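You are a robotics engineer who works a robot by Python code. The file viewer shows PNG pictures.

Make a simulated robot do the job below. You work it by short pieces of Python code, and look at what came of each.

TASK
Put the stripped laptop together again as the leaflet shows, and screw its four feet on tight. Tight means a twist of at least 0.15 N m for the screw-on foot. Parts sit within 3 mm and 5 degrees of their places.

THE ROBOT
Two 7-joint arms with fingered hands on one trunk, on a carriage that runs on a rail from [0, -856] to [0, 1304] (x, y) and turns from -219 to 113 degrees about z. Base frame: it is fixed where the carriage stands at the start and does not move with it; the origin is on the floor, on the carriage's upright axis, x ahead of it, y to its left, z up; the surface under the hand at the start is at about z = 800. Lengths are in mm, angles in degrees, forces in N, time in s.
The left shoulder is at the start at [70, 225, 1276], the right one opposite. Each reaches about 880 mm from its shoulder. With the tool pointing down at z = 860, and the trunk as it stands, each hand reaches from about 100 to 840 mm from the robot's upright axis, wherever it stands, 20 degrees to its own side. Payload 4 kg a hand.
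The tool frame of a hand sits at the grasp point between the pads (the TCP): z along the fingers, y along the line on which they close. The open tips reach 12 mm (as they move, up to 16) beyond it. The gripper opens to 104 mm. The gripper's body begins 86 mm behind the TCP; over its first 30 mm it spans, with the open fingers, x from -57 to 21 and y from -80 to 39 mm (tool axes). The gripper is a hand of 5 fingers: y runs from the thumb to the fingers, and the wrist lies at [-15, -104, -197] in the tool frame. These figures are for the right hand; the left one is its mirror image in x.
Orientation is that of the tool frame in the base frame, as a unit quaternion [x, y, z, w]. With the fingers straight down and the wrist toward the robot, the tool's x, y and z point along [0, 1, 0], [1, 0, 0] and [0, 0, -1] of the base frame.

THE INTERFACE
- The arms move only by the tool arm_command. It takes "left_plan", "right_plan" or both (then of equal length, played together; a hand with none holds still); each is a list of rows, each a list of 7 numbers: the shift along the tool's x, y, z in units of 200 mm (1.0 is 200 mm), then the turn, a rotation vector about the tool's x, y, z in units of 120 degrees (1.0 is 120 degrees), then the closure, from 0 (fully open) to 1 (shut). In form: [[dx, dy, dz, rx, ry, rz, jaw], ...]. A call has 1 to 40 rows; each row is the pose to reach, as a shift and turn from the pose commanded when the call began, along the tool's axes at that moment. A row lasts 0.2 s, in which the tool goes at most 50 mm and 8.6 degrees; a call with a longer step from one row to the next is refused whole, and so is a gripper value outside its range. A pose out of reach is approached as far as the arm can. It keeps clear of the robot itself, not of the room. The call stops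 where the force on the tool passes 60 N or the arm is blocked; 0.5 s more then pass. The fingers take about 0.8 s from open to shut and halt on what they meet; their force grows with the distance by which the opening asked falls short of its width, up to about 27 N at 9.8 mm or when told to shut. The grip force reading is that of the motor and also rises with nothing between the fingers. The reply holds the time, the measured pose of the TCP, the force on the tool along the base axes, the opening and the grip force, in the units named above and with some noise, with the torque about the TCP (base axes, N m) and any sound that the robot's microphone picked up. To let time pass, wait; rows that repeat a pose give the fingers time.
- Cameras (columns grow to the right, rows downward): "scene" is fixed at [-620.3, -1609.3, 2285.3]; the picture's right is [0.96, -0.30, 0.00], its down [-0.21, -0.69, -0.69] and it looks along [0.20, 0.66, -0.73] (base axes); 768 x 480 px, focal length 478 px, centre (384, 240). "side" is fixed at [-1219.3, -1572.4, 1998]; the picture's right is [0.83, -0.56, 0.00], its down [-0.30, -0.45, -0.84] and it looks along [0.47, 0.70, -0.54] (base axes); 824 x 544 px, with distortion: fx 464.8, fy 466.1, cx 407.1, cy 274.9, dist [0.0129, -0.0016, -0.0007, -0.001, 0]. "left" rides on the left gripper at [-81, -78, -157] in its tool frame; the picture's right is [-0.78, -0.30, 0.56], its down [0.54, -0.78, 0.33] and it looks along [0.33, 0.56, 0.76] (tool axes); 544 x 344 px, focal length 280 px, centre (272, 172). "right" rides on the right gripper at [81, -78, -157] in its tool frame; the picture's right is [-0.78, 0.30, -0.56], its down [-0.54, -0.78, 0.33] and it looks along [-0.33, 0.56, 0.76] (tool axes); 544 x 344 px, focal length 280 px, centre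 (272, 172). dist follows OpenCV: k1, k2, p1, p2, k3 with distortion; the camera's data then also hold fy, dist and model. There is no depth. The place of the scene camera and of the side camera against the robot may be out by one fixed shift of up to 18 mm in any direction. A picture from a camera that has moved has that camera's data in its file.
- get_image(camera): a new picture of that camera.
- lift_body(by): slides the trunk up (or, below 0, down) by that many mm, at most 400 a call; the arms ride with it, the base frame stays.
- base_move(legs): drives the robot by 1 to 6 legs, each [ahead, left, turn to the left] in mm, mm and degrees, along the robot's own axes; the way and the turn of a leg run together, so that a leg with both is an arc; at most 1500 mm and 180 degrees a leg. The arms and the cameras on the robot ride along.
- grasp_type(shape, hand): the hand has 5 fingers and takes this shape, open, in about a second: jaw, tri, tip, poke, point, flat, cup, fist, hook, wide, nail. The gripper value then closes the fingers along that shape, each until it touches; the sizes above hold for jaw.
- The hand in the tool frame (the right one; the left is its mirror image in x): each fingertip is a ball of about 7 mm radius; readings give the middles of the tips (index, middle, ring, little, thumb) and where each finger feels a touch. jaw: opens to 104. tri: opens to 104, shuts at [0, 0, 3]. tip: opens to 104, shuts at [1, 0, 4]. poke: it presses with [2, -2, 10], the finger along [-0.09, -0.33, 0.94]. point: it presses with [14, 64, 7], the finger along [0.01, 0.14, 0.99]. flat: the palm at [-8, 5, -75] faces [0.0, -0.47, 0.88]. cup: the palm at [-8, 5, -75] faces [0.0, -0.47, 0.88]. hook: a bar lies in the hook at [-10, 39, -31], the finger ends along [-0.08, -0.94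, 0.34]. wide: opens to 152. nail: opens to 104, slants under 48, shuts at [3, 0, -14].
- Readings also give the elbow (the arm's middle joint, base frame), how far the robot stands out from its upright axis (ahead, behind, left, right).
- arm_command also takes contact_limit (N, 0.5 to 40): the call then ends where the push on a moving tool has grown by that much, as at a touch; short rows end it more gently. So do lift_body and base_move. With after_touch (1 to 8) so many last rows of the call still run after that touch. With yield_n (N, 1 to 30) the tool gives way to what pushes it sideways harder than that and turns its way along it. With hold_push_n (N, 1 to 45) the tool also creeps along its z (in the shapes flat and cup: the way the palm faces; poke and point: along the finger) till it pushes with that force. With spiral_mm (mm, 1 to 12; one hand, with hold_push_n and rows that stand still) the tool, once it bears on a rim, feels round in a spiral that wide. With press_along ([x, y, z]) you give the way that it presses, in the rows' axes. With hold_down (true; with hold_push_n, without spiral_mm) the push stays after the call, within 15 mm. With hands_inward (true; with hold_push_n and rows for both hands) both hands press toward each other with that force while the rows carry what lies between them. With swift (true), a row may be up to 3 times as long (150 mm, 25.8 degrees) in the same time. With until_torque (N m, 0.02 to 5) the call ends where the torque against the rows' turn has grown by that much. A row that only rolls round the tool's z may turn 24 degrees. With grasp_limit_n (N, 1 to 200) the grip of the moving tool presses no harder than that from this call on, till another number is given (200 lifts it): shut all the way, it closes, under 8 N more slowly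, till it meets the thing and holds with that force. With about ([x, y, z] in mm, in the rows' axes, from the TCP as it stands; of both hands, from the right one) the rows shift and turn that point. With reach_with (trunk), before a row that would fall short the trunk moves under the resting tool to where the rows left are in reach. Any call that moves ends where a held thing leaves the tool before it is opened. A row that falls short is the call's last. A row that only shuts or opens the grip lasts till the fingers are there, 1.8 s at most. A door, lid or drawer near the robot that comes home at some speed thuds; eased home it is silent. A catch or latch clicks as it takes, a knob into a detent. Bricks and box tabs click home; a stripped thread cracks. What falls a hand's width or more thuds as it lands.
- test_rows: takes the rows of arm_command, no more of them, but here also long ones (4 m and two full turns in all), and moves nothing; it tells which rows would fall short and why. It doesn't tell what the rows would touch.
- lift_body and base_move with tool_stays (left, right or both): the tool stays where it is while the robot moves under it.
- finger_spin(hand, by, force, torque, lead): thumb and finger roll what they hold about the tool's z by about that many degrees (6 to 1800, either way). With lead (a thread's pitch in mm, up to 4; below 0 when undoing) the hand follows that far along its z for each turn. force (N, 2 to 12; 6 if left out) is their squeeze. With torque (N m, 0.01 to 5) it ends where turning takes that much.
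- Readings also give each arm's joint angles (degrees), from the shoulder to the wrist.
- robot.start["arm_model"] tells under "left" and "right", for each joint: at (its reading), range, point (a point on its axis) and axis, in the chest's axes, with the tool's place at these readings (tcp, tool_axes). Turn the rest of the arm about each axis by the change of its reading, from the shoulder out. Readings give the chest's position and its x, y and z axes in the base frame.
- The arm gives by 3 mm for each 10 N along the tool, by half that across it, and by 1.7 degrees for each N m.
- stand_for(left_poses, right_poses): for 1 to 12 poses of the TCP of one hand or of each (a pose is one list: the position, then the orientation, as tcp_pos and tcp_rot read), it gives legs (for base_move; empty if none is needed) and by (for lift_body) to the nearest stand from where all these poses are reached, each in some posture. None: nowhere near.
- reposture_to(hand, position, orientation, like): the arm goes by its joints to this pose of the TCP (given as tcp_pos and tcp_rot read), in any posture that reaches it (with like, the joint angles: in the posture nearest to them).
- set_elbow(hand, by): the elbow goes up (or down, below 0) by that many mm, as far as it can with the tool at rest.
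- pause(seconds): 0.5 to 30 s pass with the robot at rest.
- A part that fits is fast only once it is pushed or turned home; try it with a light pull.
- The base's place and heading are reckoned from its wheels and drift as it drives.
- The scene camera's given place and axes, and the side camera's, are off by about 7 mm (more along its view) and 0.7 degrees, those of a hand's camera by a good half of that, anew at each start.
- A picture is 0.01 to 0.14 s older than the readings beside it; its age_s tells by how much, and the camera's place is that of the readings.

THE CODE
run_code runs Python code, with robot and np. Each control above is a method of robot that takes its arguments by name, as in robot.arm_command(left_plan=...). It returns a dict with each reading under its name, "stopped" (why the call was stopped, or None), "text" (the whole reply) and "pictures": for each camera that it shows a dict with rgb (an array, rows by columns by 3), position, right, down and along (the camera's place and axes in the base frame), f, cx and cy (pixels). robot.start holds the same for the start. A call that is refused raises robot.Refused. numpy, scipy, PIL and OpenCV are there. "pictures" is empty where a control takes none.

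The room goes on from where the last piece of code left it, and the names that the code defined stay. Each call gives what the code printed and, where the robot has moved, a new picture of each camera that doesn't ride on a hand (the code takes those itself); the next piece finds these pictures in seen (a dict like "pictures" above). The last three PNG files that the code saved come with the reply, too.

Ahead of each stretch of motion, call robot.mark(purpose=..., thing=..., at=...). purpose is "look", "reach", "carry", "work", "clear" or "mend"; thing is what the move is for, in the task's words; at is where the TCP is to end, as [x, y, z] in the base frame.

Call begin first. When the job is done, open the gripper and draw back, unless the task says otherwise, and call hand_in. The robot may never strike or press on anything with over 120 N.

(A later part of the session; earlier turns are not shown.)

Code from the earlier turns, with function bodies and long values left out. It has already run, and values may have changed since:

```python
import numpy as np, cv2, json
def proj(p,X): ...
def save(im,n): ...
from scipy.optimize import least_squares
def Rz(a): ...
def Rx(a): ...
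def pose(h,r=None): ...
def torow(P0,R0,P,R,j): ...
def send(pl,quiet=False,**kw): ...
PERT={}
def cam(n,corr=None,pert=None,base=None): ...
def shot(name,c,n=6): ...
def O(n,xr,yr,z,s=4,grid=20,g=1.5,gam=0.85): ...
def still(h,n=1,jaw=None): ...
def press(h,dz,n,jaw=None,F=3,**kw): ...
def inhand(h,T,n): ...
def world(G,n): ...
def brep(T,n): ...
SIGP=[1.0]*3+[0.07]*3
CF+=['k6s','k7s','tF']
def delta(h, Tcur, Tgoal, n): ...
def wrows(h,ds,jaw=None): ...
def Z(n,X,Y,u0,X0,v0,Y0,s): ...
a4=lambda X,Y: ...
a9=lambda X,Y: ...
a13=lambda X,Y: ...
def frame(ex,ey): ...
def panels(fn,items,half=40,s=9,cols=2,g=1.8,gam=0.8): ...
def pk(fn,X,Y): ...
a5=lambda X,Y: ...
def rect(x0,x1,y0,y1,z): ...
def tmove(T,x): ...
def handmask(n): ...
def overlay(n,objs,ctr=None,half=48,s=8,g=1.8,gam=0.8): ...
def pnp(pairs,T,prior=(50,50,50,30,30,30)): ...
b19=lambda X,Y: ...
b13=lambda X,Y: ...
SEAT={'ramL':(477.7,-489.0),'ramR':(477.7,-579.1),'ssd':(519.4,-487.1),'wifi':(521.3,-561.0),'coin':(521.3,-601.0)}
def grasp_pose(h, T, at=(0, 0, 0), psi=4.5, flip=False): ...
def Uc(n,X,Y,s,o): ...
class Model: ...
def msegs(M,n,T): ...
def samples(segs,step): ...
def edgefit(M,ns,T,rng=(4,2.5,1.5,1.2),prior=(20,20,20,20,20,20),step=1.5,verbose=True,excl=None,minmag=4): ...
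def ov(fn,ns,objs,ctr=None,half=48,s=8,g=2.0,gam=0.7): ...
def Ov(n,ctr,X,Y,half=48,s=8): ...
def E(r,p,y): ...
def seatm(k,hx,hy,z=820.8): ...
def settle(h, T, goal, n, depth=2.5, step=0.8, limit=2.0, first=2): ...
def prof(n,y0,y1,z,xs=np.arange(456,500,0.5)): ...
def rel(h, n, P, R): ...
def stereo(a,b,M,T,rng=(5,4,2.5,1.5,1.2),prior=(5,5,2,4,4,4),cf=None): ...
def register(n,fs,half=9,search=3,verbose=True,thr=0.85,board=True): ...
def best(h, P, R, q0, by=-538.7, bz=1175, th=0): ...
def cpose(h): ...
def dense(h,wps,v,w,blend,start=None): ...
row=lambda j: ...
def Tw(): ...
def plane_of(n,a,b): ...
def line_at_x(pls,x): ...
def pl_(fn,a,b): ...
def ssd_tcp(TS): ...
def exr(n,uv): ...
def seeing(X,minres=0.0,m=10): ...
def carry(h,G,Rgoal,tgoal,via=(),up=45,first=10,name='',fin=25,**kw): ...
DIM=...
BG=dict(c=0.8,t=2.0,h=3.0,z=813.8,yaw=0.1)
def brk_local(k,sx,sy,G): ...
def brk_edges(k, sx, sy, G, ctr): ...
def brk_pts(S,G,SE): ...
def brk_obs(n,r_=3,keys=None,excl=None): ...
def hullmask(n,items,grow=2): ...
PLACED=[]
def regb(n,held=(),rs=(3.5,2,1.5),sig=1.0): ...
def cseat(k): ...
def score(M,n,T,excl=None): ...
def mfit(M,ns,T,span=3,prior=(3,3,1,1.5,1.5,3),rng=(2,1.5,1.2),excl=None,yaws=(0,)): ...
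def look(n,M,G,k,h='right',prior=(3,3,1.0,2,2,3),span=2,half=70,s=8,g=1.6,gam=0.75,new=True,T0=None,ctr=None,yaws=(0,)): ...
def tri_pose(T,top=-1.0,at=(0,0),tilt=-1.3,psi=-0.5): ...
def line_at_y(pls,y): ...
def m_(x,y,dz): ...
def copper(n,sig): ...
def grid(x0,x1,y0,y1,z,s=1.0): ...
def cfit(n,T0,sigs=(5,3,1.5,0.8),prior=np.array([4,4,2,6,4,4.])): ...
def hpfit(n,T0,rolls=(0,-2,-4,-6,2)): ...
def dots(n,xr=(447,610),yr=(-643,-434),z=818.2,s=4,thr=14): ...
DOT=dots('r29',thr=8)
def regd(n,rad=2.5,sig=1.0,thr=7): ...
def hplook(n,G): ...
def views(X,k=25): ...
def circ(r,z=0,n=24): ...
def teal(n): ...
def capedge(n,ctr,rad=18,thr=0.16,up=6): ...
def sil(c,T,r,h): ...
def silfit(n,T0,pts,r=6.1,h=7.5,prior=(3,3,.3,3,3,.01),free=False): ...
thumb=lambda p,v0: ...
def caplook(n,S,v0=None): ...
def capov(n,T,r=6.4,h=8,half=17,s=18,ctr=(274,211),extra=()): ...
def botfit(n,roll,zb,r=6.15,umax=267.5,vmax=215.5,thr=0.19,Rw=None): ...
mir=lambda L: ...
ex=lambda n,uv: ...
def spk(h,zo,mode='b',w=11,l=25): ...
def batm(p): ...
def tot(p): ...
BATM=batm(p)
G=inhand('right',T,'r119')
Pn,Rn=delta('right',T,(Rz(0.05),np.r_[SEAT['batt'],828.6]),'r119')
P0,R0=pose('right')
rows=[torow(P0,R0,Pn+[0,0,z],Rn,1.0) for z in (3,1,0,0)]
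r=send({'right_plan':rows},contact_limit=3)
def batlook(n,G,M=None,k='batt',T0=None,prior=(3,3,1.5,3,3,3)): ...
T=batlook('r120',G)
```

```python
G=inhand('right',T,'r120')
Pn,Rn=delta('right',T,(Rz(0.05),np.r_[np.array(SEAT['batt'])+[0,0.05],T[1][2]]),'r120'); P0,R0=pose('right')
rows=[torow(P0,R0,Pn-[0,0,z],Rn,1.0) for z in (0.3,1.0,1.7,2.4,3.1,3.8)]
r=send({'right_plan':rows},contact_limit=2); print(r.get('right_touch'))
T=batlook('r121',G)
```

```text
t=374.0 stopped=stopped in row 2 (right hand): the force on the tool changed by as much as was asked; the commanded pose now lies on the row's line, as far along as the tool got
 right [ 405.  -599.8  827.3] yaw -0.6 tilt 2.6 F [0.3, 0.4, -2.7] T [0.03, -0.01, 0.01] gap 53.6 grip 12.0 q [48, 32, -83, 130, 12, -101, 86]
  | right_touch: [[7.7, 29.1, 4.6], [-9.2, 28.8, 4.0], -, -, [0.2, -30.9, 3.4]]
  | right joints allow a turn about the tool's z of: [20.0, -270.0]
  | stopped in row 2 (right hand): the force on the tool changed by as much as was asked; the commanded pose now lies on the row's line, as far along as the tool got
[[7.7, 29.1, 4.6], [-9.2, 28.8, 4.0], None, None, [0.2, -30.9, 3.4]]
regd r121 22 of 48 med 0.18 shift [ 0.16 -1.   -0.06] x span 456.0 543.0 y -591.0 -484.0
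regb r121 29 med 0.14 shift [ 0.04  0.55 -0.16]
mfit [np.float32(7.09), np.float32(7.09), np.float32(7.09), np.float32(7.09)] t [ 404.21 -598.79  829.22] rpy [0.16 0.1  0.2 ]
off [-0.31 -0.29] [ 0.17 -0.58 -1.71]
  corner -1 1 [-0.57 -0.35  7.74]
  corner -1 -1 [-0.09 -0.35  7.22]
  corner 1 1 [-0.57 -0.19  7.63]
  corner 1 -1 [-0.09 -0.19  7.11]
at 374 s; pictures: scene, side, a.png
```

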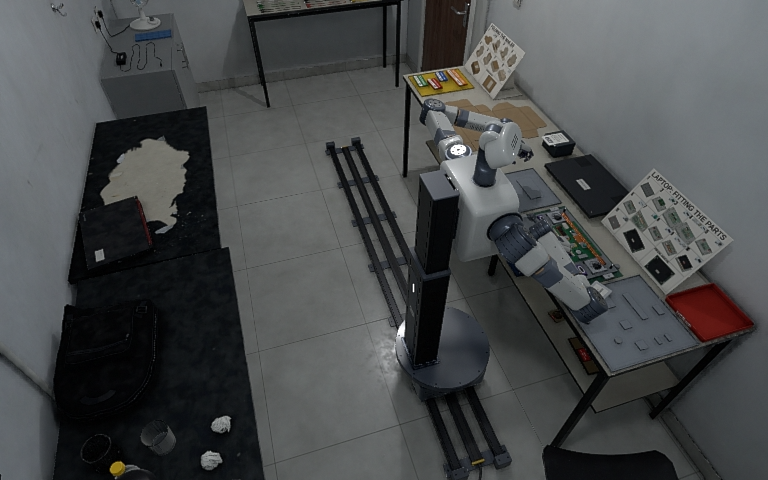

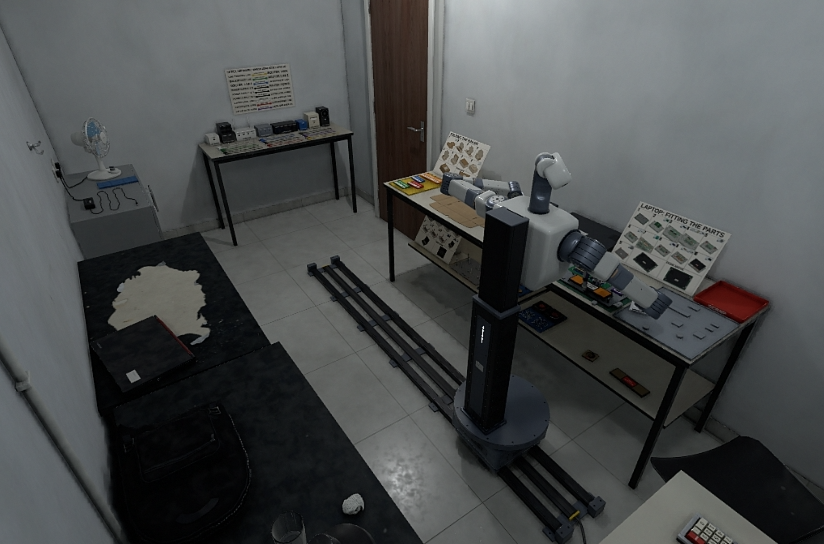

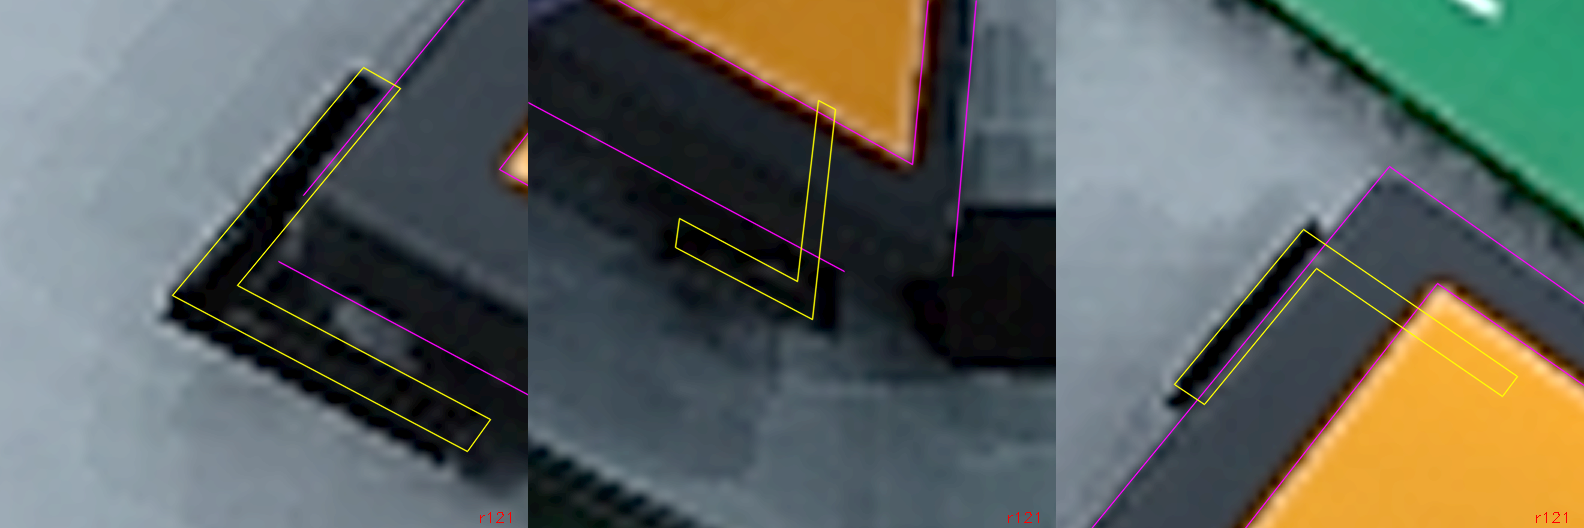

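```python
print(views((375,-694,817),8)); print(views((434,-694,817),8))
Sm,St=cseat('batt')
A=[v[1] for v in views((375,-694,817),8) if v[1] in PERT][:3]; B=[v[1] for v in views((434,-694,817),8) if v[1] in PERT][:3]
save(np.vstack([np.hstack([overlay(n,[(msegs(Sm,n,St),St)],np.array(X,float),20,12,1.6,0.7) for n in L_]) for L_,X in ((A,(378,-691,817)),(B,(431,-691,817)))]),'a.png')
```

```text
[(1.16, 'r39', [488, -812, 1041]), (0.91, 'r119', [321, -523, 981]), (0.17, 'l26a', [375, 51, 1123]), (0.06, 'l27', [396, 105, 925]), (0.06, 'l26', [396, 111, 942])]
[(2.12, 'l22', [409, -662, 982]), (1.99, 'l24', [386, -642, 968]), (1.52, 'r114', [397, -612, 960]), (1.42, 'r115', [395, -612, 981]), (1.23, 'r25', [472, -788, 1053]), (1.1, 'r39', [488, -812, 1041]), (0.92, 'r6', [370, -606, 1128]), (0.66, 'r1', [240, -894, 1240])]
Traceback (most recent call last):
  File "code268", line 4, in <module>
    save(np.vstack([np.hstack([overlay(n,[(msegs(Sm,n,St),St)],np.array(X,float),20,12,1.6,0.7) for n in L_]) for L_,X in ((A,(378,-691,817)),(B,(431,-691,817)))]),'a.png')
         ~~~~~~~~~^^^^^^^^^^^^^^^^^^^^^^^^^^^^^^^^^^^^^^^^^^^^^^^^^^^^^^^^^^^^^^^^^^^^^^^^^^^^^^^^^^^^^^^^^^^^^^^^^^^^^^^^^^^^^^^^^^^^^^^^^^^^^^^^^^^^^^^^^^^^^^^^^
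ValueError: all the input array dimensions except for the concatenation axis must match exactly, but along dimension 1, the array at index 0 has size 960 and the array at index 1 has size 1440
at 374 s; pictures: none, as the robot has not moved
```

```python
it=[('r39',(378,-691,817)),('r119',(378,-691,817)),('r39',(431,-691,817)),('l22',(431,-691,817)),('l24',(431,-691,817)),('r115',(431,-691,817))]
ims=[overlay(n,[(msegs(Sm,n,St),St)],np.array(X,float),20,12,1.6,0.7) for n,X in it]
save(np.vstack([np.hstack(ims[:3]),np.hstack(ims[3:])]),'a.png')
```

```text
at 374 s; pictures: a.png
```

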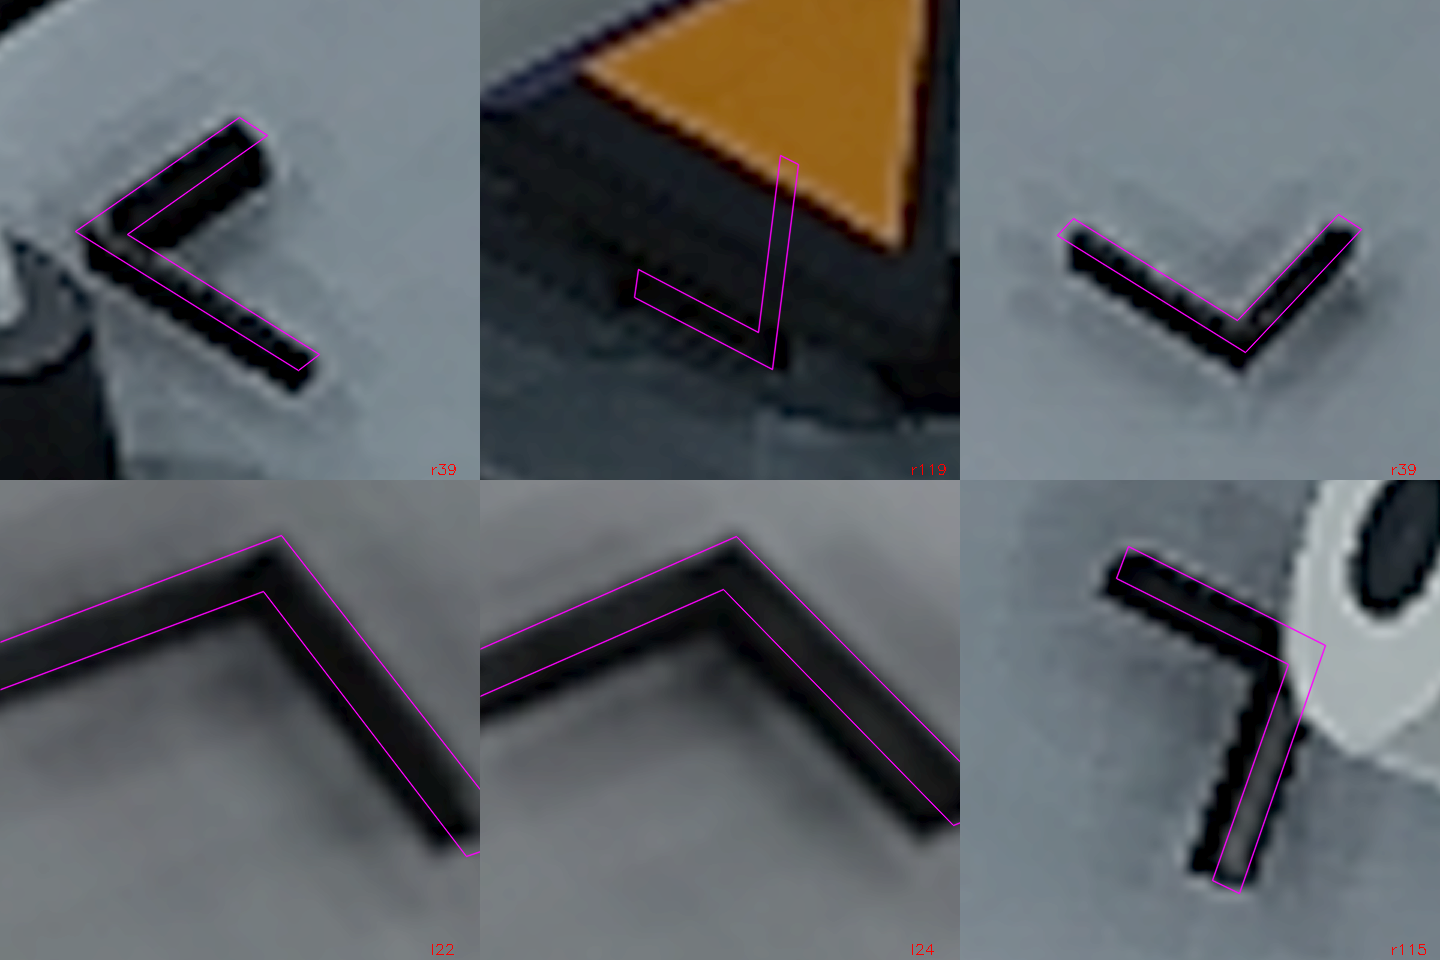

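```python
regd('r115'); regb('r115',[]); 
save(np.vstack([np.hstack([O('r121',(435,480),(-680,-615),817.8,s=10,grid=10),O('r115',(435,480),(-680,-615),817.8,s=10,grid=10)]),
np.hstack([O('r121',(350,395),(-740,-675),815,s=10,grid=10,g=2.2,gam=0.7),O('r39',(350,395),(-740,-675),815,s=10,grid=10)])]),'a.png')
```

```text
regd r115 26 of 40 med 0.15 shift [-1.77 -1.64  0.94] x span 455.0 597.0 y -620.0 -521.0
regb r115 17 med 0.19 shift [-0.15  0.92 -0.59]
at 374 s; pictures: a.png
```

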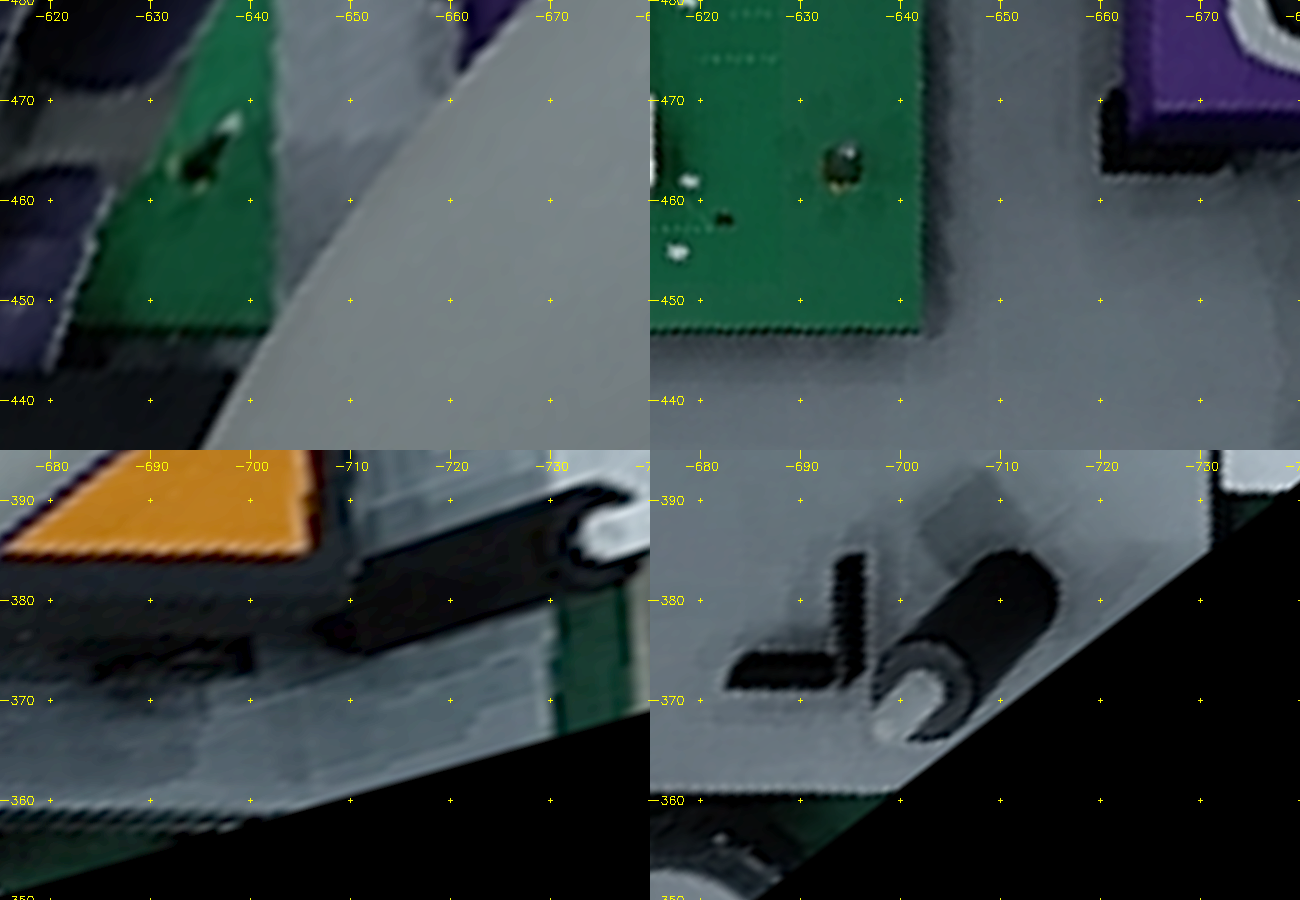

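```python
def regall(n,held,extra=(),verbose=True):
    # dots + brackets + extra (3D point, pixel, normal or None, sigma)
    for it in range(2):
        c=cam(n); Dn=dots(n,thr=7); d=np.linalg.norm(Dn[:,None,:2]-DOT[None,:,:2],axis=-1); j=d.argmin(1); ok=d.min(1)<1.0; X=DOT[j[ok]]; UV=proj(c,Dn[ok])
        m=hullmask(n,list(held)+PLACED); ex=lambda n,uv:m[np.clip(uv[:,1].astype(int),0,343),np.clip(uv[:,0].astype(int),0,543)]
        S,nn,q=brk_obs(n,1.5,excl=ex); XB=brk_pts(S,BG,SEAT)
        def res(x):
            cc=cam(n,pert=x); e=[((proj(cc,X)-UV)/0.45).ravel(),((proj(cc,XB)-q)*nn).sum(1)/0.45,[(proj(cc,np.array(P,float))-uv)@nv/sg for P,uv,nv,sg in extra],x/np.array(SIGP)/2]
            return np.concatenate(e)
        s=least_squares(res,PERT[n],loss='soft_l1'); PERT[n]=s.x
    k=2*len(X); f=s.fun
    if verbose: print('regall',n,'dots rms %.2f'%(f[:k].std()*.45),'brk rms %.2f'%(f[k:k+len(XB)].std()*.45),'extra',np.round(f[k+len(XB):-6]*[e[3] for e in extra],2),'shift',cam(n)['position']-cam(n,pert=np.zeros(6))['position'])
def lineobs(n,Pseen,Ptrue,dirn,sg):
    c=cam(n); uv=proj(c,np.array(Pseen,float)); d=proj(c,np.array(Ptrue,float)+dirn)-proj(c,np.array(Ptrue,float)); d/=np.linalg.norm(d); return (Ptrue,uv,np.array([-d[1],d[0]]),sg)
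ex_=[lineobs('r121',(374,-730.3,815),(374,-730.7,813.8),[1,0,0],0.15),lineobs('r121',(375,-700.3,815),(374.5,-695.9,817),[1,0,0],0.3),lineobs('r121',(359.3,-685,815),(359.9,-686,813.8),[0,1,0],0.15),lineobs('r121',(455,-642.4,817.8),(455,-642.1,817.8),[1,0,0],0.15)]
keep=PERT['r121'].copy()
regall('r121',[(BATM,T)],ex_)
T2=mfit(BATM,['r121'],world(G,'r121'),span=1,prior=(3,3,2,3,3,3)); print('off',T2[1][:2]-SEAT['batt'])
for sx,sy in ((-1,1),(-1,-1),(1,1),(1,-1)): print('  corner',sx,sy,(T2[0]@[sx*30,sy*95,-8]+T2[1]-np.r_[Rz(0.05)[:2,:2]@[sx*30,sy*95]+SEAT['batt'],813.8]).round(2))
ob=[(msegs(BATM,'r121',T2),T2),(msegs(Sm,'r121',St),St)]
save(np.hstack([overlay('r121',ob,np.r_[np.array(SEAT['batt'])+[sx*30,sy*95],818],22,12,2.2,0.7) for sx,sy in ((-1,1),(-1,-1),(1,1))]),'a.png')
```

```text
regall r121 dots rms 0.26 brk rms 0.42 extra [-0.02 -1.17  1.27 -0.21] shift [-0.31 -0.77 -0.78]
mfit [np.float32(7.09), np.float32(7.09), np.float32(7.09), np.float32(7.09)] t [ 404.02 -598.94  828.75] rpy [ 0.3  -0.1   0.06]
off [-0.5  -0.44]
  corner -1 1 [-0.51 -0.4   7.41]
  corner -1 -1 [-0.47 -0.4   6.4 ]
  corner 1 1 [-0.51 -0.39  7.51]
  corner 1 -1 [-0.47 -0.39  6.5 ]
at 374 s; pictures: a.png
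```

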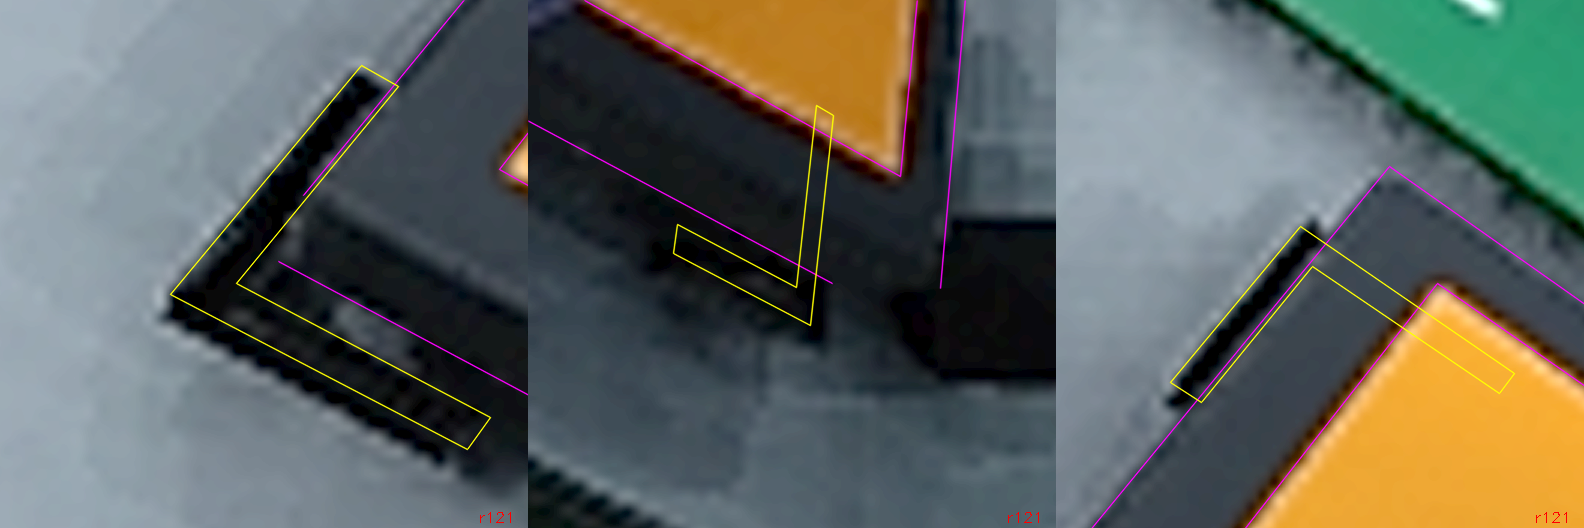

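```python
d=np.array([0.45,0.3,0])
P0,R0=pose('right'); Rn=Rz(-0.05)@Rx(-0.2)@R0
rows=[torow(P0,R0,P0+d-[0,0,z],Rn,1.0) for z in (0.3,1.0,1.7,2.4,3.1,3.8)]
r=send({'right_plan':rows},contact_limit=3); print(r.get('right_touch'))
T=batlook('r122',G)
```

```text
t=375.4 stopped=stopped in row 4 (right hand): the force on the tool changed by as much as was asked; the commanded pose now lies on the row's line, as far along as the tool got
 right [ 407.4 -599.6  827.6] yaw -0.6 tilt 2.6 F [-0.4, 0.3, -1.3] T [-0.02, 0.0, -0.02] gap 53.6 grip 11.9 q [48, 32, -83, 130, 12, -101, 86]
  | right_touch: [[7.9, 28.8, 4.0], [-9.1, 29.1, 3.8], -, -, [-0.2, -31.0, 2.4]]
  | right joints allow a turn about the tool's z of: [20.0, -270.0]
  | stopped in row 4 (right hand): the force on the tool changed by as much as was asked; the commanded pose now lies on the row's line, as far along as the tool got
[[7.9, 28.8, 4.0], [-9.1, 29.1, 3.8], None, None, [-0.2, -31.0, 2.4]]
regd r122 22 of 41 med 0.12 shift [-0.61 -1.03 -0.15] x span 456.0 543.0 y -591.0 -484.0
regb r122 31 med 0.20 shift [ 0.01  0.68 -0.11]
mfit [np.float32(7.12), np.float32(7.12), np.float32(7.12), np.float32(7.12)] t [ 405.12 -599.23  829.17] rpy [0.19 0.06 0.15]
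off [ 0.6  -0.73] [ 0.2  -0.6  -1.66]
  corner -1 1 [ 0.43 -0.75  7.72]
  corner -1 -1 [ 0.75 -0.75  7.08]
  corner 1 1 [ 0.42 -0.65  7.65]
  corner 1 -1 [ 0.75 -0.65  7.01]
at 375 s; pictures: scene, side, a.png
```

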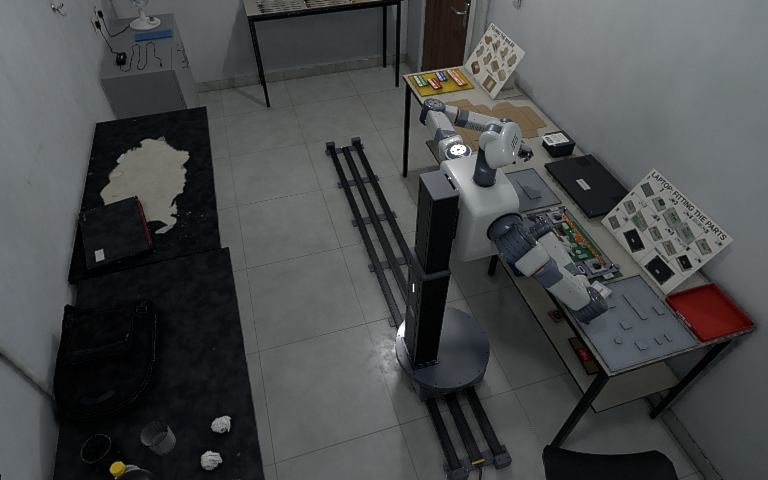

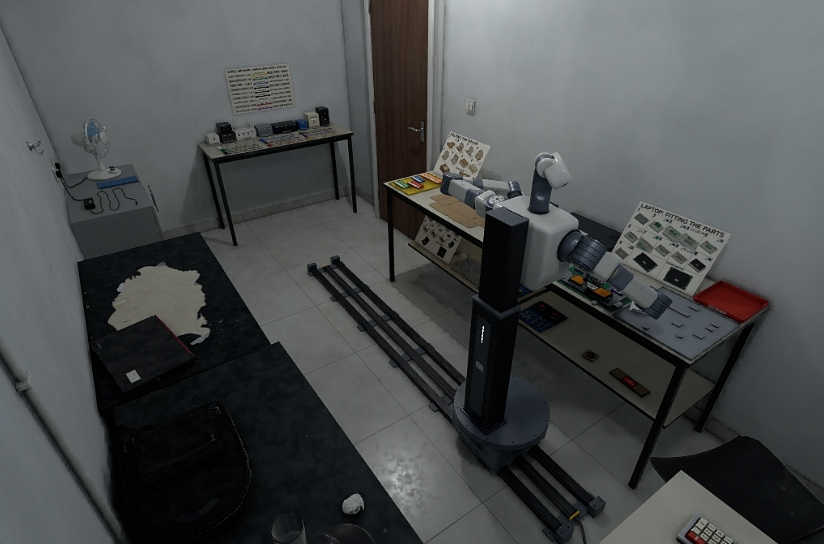

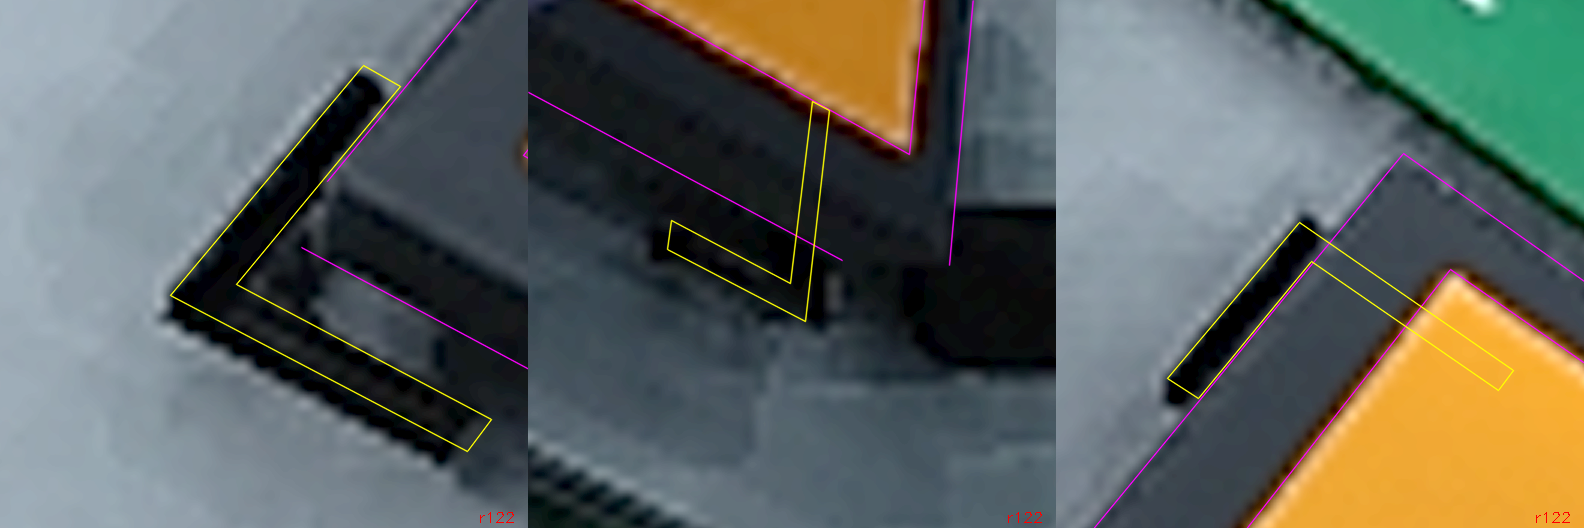

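```python
r=send(wrows('right',[(-0.45,0.65,0.25)]*2)); 
T=batlook('r123',G)
```

```text
t=375.8 stopped=None
 right [ 406.2 -599.4  827. ] yaw -0.6 tilt 2.6 F [0.3, 0.4, -1.9] T [0.0, 0.01, 0.01] gap 53.6 grip 11.6 q [48, 32, -83, 131, 12, -101, 86]
  | right_touch: [[8.0, 29.0, 4.2], [-8.7, 29.3, 4.2], -, -, [-0.5, -30.6, 3.2]]
  | right joints allow a turn about the tool's z of: [20.0, -270.0]
regd r123 22 of 46 med 0.10 shift [-0.78 -1.68 -0.55] x span 456.0 543.0 y -591.0 -484.0
regb r123 30 med 0.22 shift [ 0.    0.7  -0.01]
mfit [np.float32(6.97), np.float32(6.97), np.float32(6.97), np.float32(6.97)] t [ 404.32 -599.    829.37] rpy [ 0.19 -0.09  0.24]
off [-0.2 -0.5] [ 0.14 -0.55 -1.57]
  corner -1 1 [-0.5  -0.58  7.83]
  corner -1 -1 [ 0.13 -0.57  7.21]
  corner 1 1 [-0.5  -0.38  7.92]
  corner 1 -1 [ 0.13 -0.38  7.31]
at 376 s; pictures: scene, side, a.png
```

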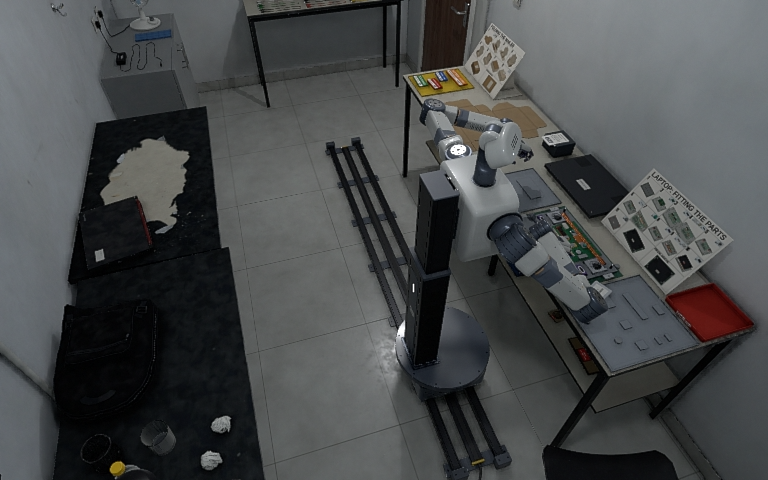

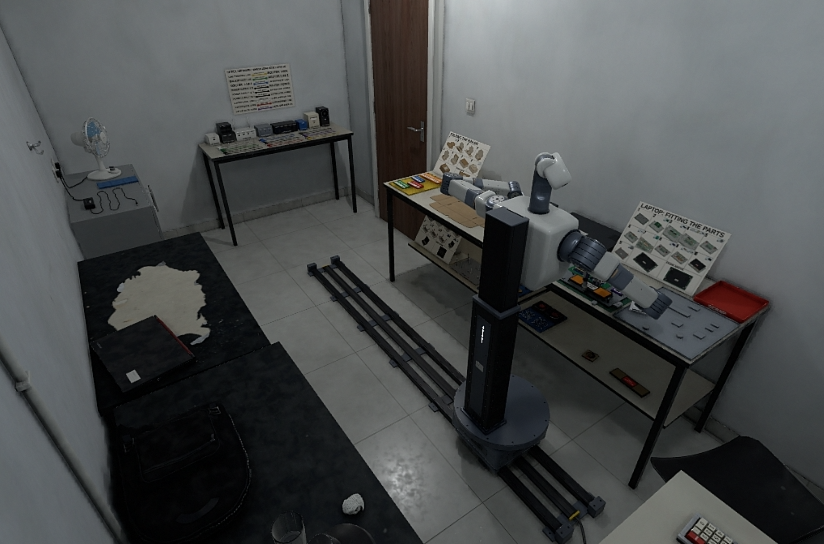

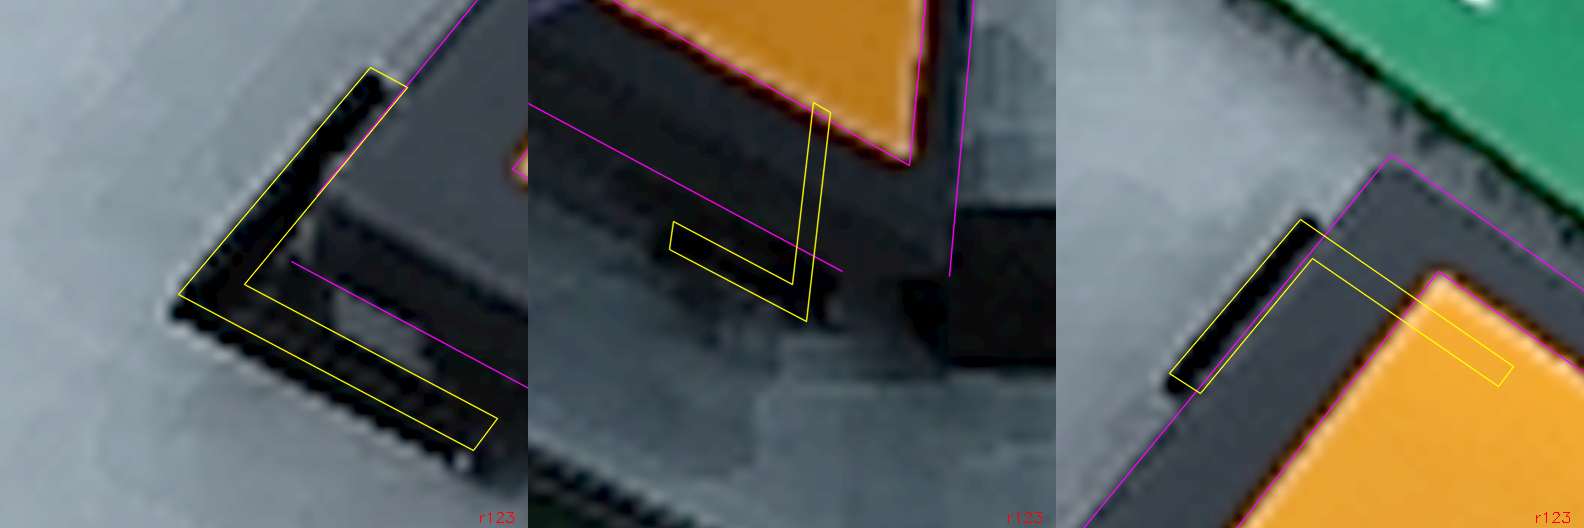

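```python
P0,R0=pose('right')
r=send({'right_plan':[torow(P0,R0,P0+[0.2,0.55,-0.2],Rz(-0.1)@R0,1.0)]*2})
T=batlook('r124',G)
```

```text
t=376.3 stopped=None
 right [ 406.3 -596.9  826.3] yaw -0.9 tilt 2.8 F [-0.3, 0.6, -1.4] T [-0.02, 0.06, 0.02] gap 53.6 grip 12.5 q [48, 31, -83, 130, 12, -102, 86]
  | right_touch: [[8.5, 29.2, 4.2], [-8.1, 28.8, 4.2], -, -, [-0.3, -31.6, 4.1]]
  | right joints allow a turn about the tool's z of: [20.0, -270.0]
regd r124 22 of 45 med 0.17 shift [-0.94 -0.54  0.51] x span 456.0 543.0 y -591.0 -484.0
regb r124 30 med 0.14 shift [ 0.05  0.65 -0.22]
mfit [np.float32(7.12), np.float32(7.12), np.float32(7.12), np.float32(7.12)] t [ 404.55 -598.19  828.89] rpy [-0.16  0.24  0.24]
off [0.03 0.31] [-0.13 -0.56 -1.62]
  corner -1 1 [-0.31  0.19  6.95]
  corner -1 -1 [0.3  0.19 7.49]
  corner 1 1 [-0.31  0.38  6.69]
  corner 1 -1 [0.3  0.38 7.23]
at 376 s; pictures: scene, side, a.png
```

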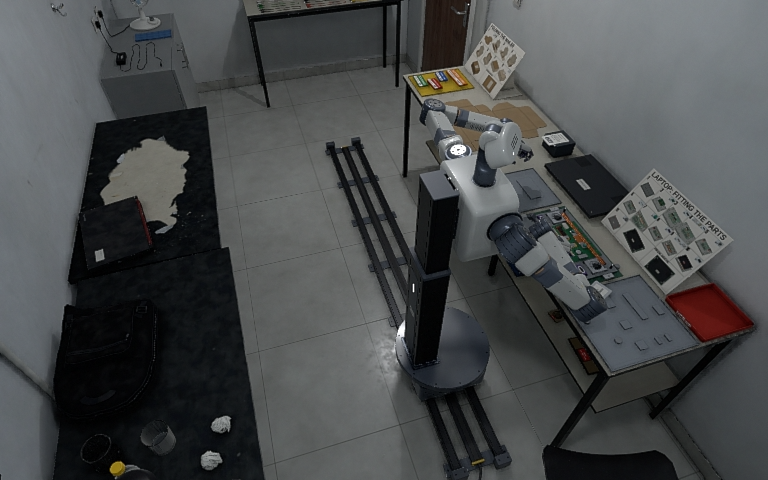

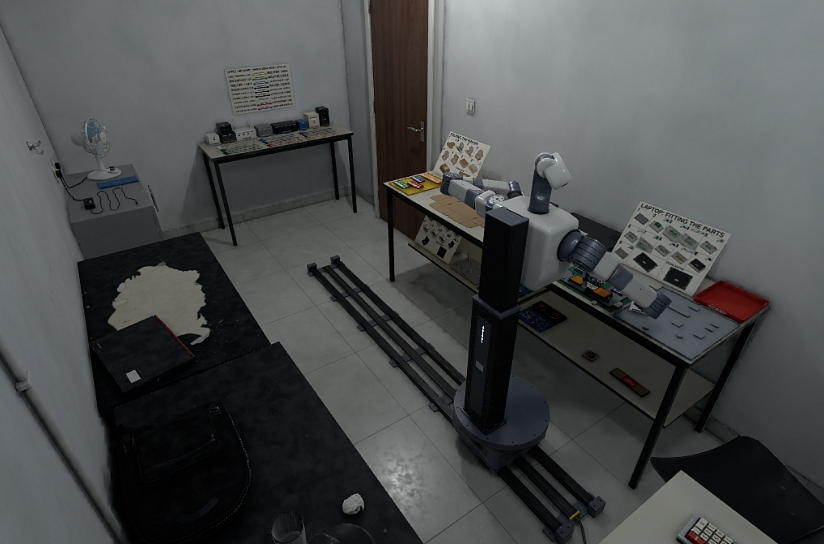

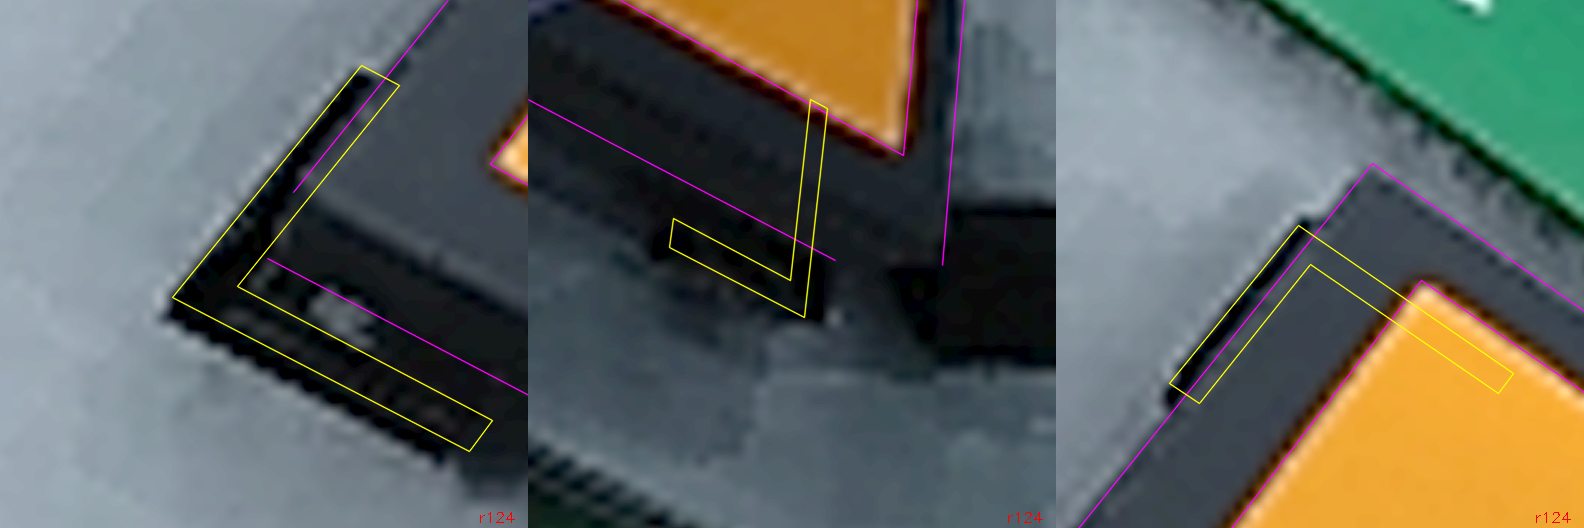

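```python
robot.mark(purpose='clear',thing='battery',at=(pose('right')[0]+[0,0,15]).tolist())
r=send(wrows('right',[(0,0,0),(0,0,0),(0,0,1),(0,0,7),(0,0,14),(0,0,14)],jaw=[0.40,0.39,0.38,0.38,0.38,0.38])); print(r.get('right_touch'))
T=batlook('r125',G,T0=(Rz(0.05),np.r_[SEAT['batt'],822.3]),prior=(3,3,3,3,3,3))
```

```text
t=378.3 stopped=None
 right [ 405.3 -596.8  840.4] yaw -1.1 tilt 2.8 F [-0.7, -1.1, -1.1] T [0.01, 0.01, 0.0] gap 64.8 grip 0.1 q [48, 31, -81, 132, 14, -104, 85]
  | right joints allow a turn about the tool's z of: [10.0, -270.0]
None
regd r125 25 of 52 med 0.16 shift [-0.91 -2.62 -1.13] x span 456.0 580.0 y -593.0 -467.0
regb r125 30 med 0.15 shift [ 0.13  0.64 -0.13]
mfit [np.float32(8.53), np.float32(8.53), np.float32(8.53), np.float32(8.53)] t [ 404.52 -598.5   823.03] rpy [0.19 1.16 0.05]
off [-0. -0.] [ 0.66 -1.22 18.01]
  corner -1 1 [-0.15  0.03  2.16]
  corner -1 -1 [-0.17  0.03  1.52]
  corner 1 1 [-0.16  0.02  0.94]
  corner 1 -1 [-0.18  0.02  0.3 ]
at 378 s; pictures: scene, side, a.png
```

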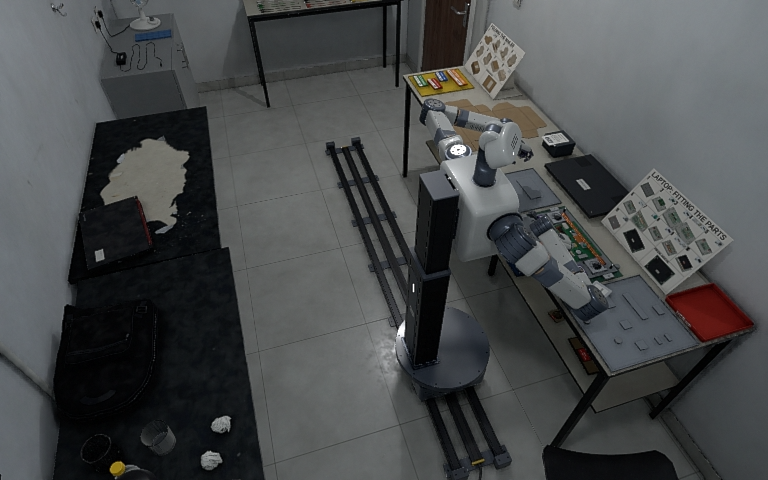

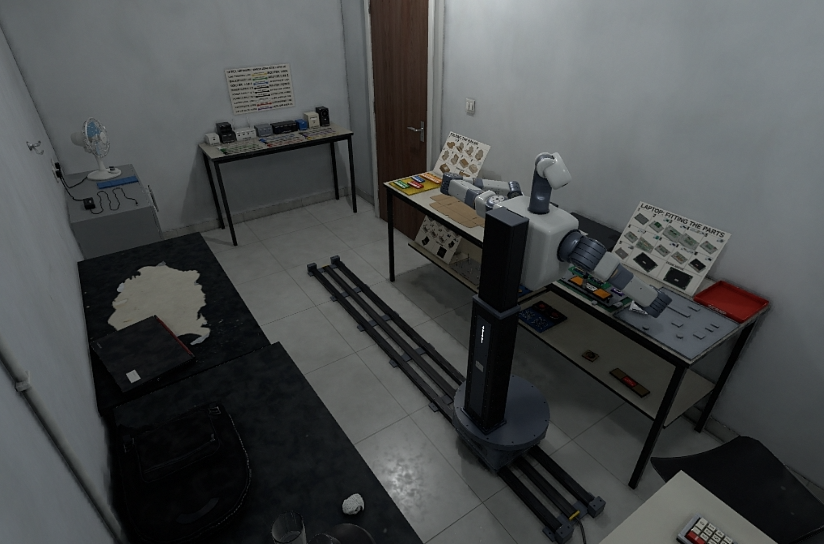

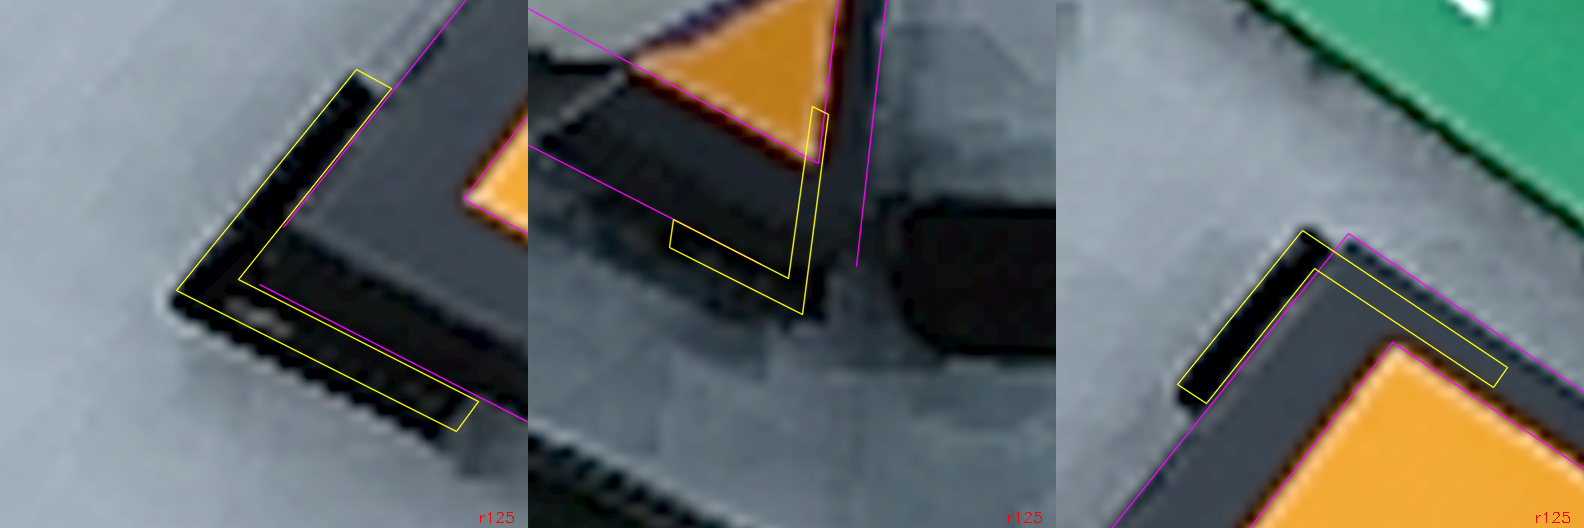

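```python
P0,R0=pose('right'); Rn=Rx(1.2)@R0
robot.mark(purpose='work',thing='battery',at=(P0-[0,0,7]).tolist())
r=send({'right_plan':[torow(P0,R0,P0,Rn,0.6),torow(P0,R0,P0-[0,0,1],Rn,0.85),torow(P0,R0,P0-[0,0,2],Rn,0.85)]},quiet=True); print(r['right_fingertips'])
r=send(wrows('right',[(0,0,-z) for z in (1.5,3,4.5,6,7.5)]),contact_limit=2.5); print(r.get('right_touch'))
r=press('right',0,7,F=16); print(r.get('right_touch'),r['right_fingertips'])
```

```text
[[8.3, 13.9, 3.4], [-9.6, 14.6, 5.1], [-25.6, -6.8, -54.8], [-36.3, -8.6, -61.7], [0.2, -14.9, 1.9]]
t=381.5 stopped=stopped in row 4 (right hand): the force on the tool changed by as much as was asked; the commanded pose now lies on the row's line, as far along as the tool got
 right [ 405.8 -598.6  834.5] yaw -1.1 tilt 2.6 F [0.9, 0.3, 0.1] T [-0.02, -0.02, 0.01] gap 15.4 grip 0.2 q [47, 32, -81, 132, 12, -102, 86]
  | right joints allow a turn about the tool's z of: [20.0, -270.0]
  | stopped in row 4 (right hand): the force on the tool changed by as much as was asked; the commanded pose now lies on the row's line, as far along as the tool got
None
t=383.1 stopped=None
 right [ 405.5 -598.4  834.1] yaw -1.0 tilt 2.6 F [-1.7, -2.6, 15.6] T [0.02, 0.3, 0.04] gap 15.3 grip 0.1 q [47, 32, -81, 131, 13, -101, 86]
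  | left_mean force: [0.0, 0.0, -0.17]
  | right_mean force: [-2.12, -1.34, 14.4]
  | right_touch: [-, -, -, -, [2.5, -17.8, 12.2]]
  | right joints allow a turn about the tool's z of: [20.0, -270.0]
[None, None, None, None, [2.5, -17.8, 12.2]] [[8.6, 15.2, 4.6], [-9.6, 14.6, 5.1], [-25.6, -6.8, -54.8], [-36.3, -8.6, -61.7], [-0.4, -15.2, 2.6]]
at 383 s; pictures: scene, side
```

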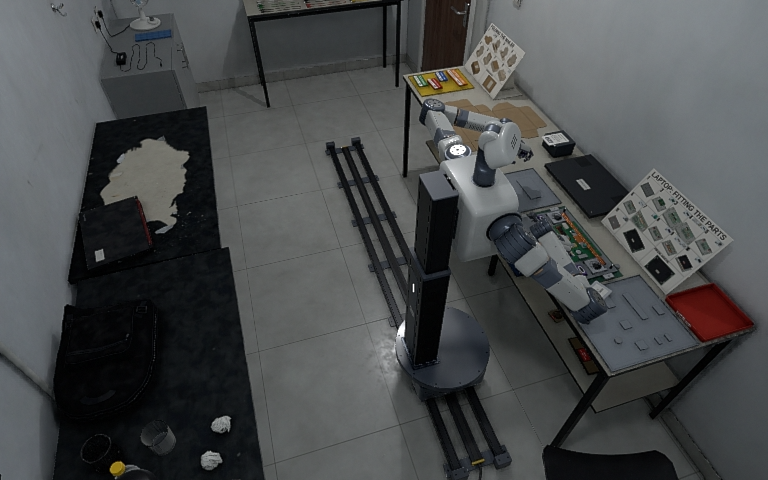

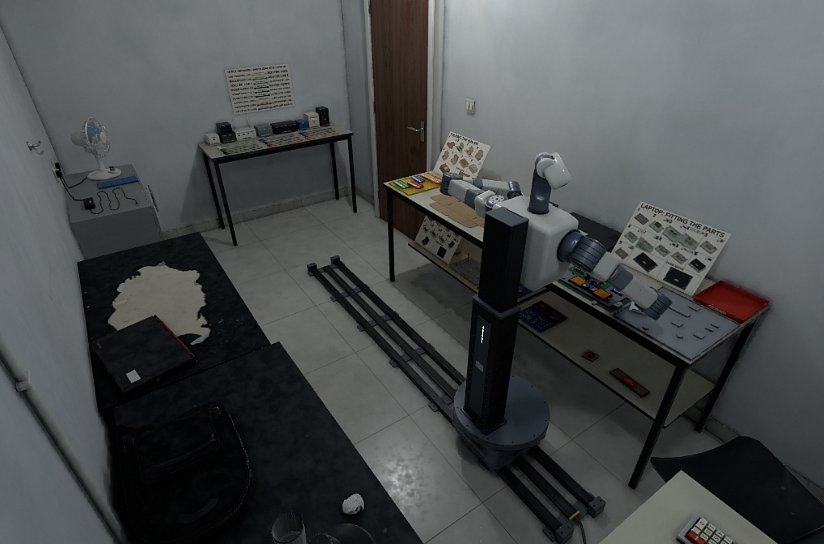

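```python
PLACED.append((BATM,(Rz(0.05),np.r_[SEAT['batt'],821.8])))
print(views((472,-798,821),12))
save(np.vstack([np.hstack([O(n,(400,545),(-875,-725),821,s=4,g=1.2) for n in L_]) for L_ in (('r39','r81'),('r102','r116'))]),'a.png')
```

```text
[(2.01, 'r83', [419, -778, 949]), (1.62, 'r39', [488, -812, 1041]), (1.62, 'r27', [473, -788, 1053]), (1.5, 'r81', [386, -802, 972]), (1.12, 'r3', [430, -880, 1126]), (0.79, 'r114', [397, -612, 960]), (0.65, 'r2', [240, -893, 1143]), (0.58, 'r1', [240, -894, 1240]), (0.5, 'r102', [278, -1005, 969]), (0.48, 'r103', [280, -1006, 951]), (0.21, 'l40', [584, -284, 973]), (0.14, 'l26a', [375, 51, 1123])]
at 383 s; pictures: a.png
```

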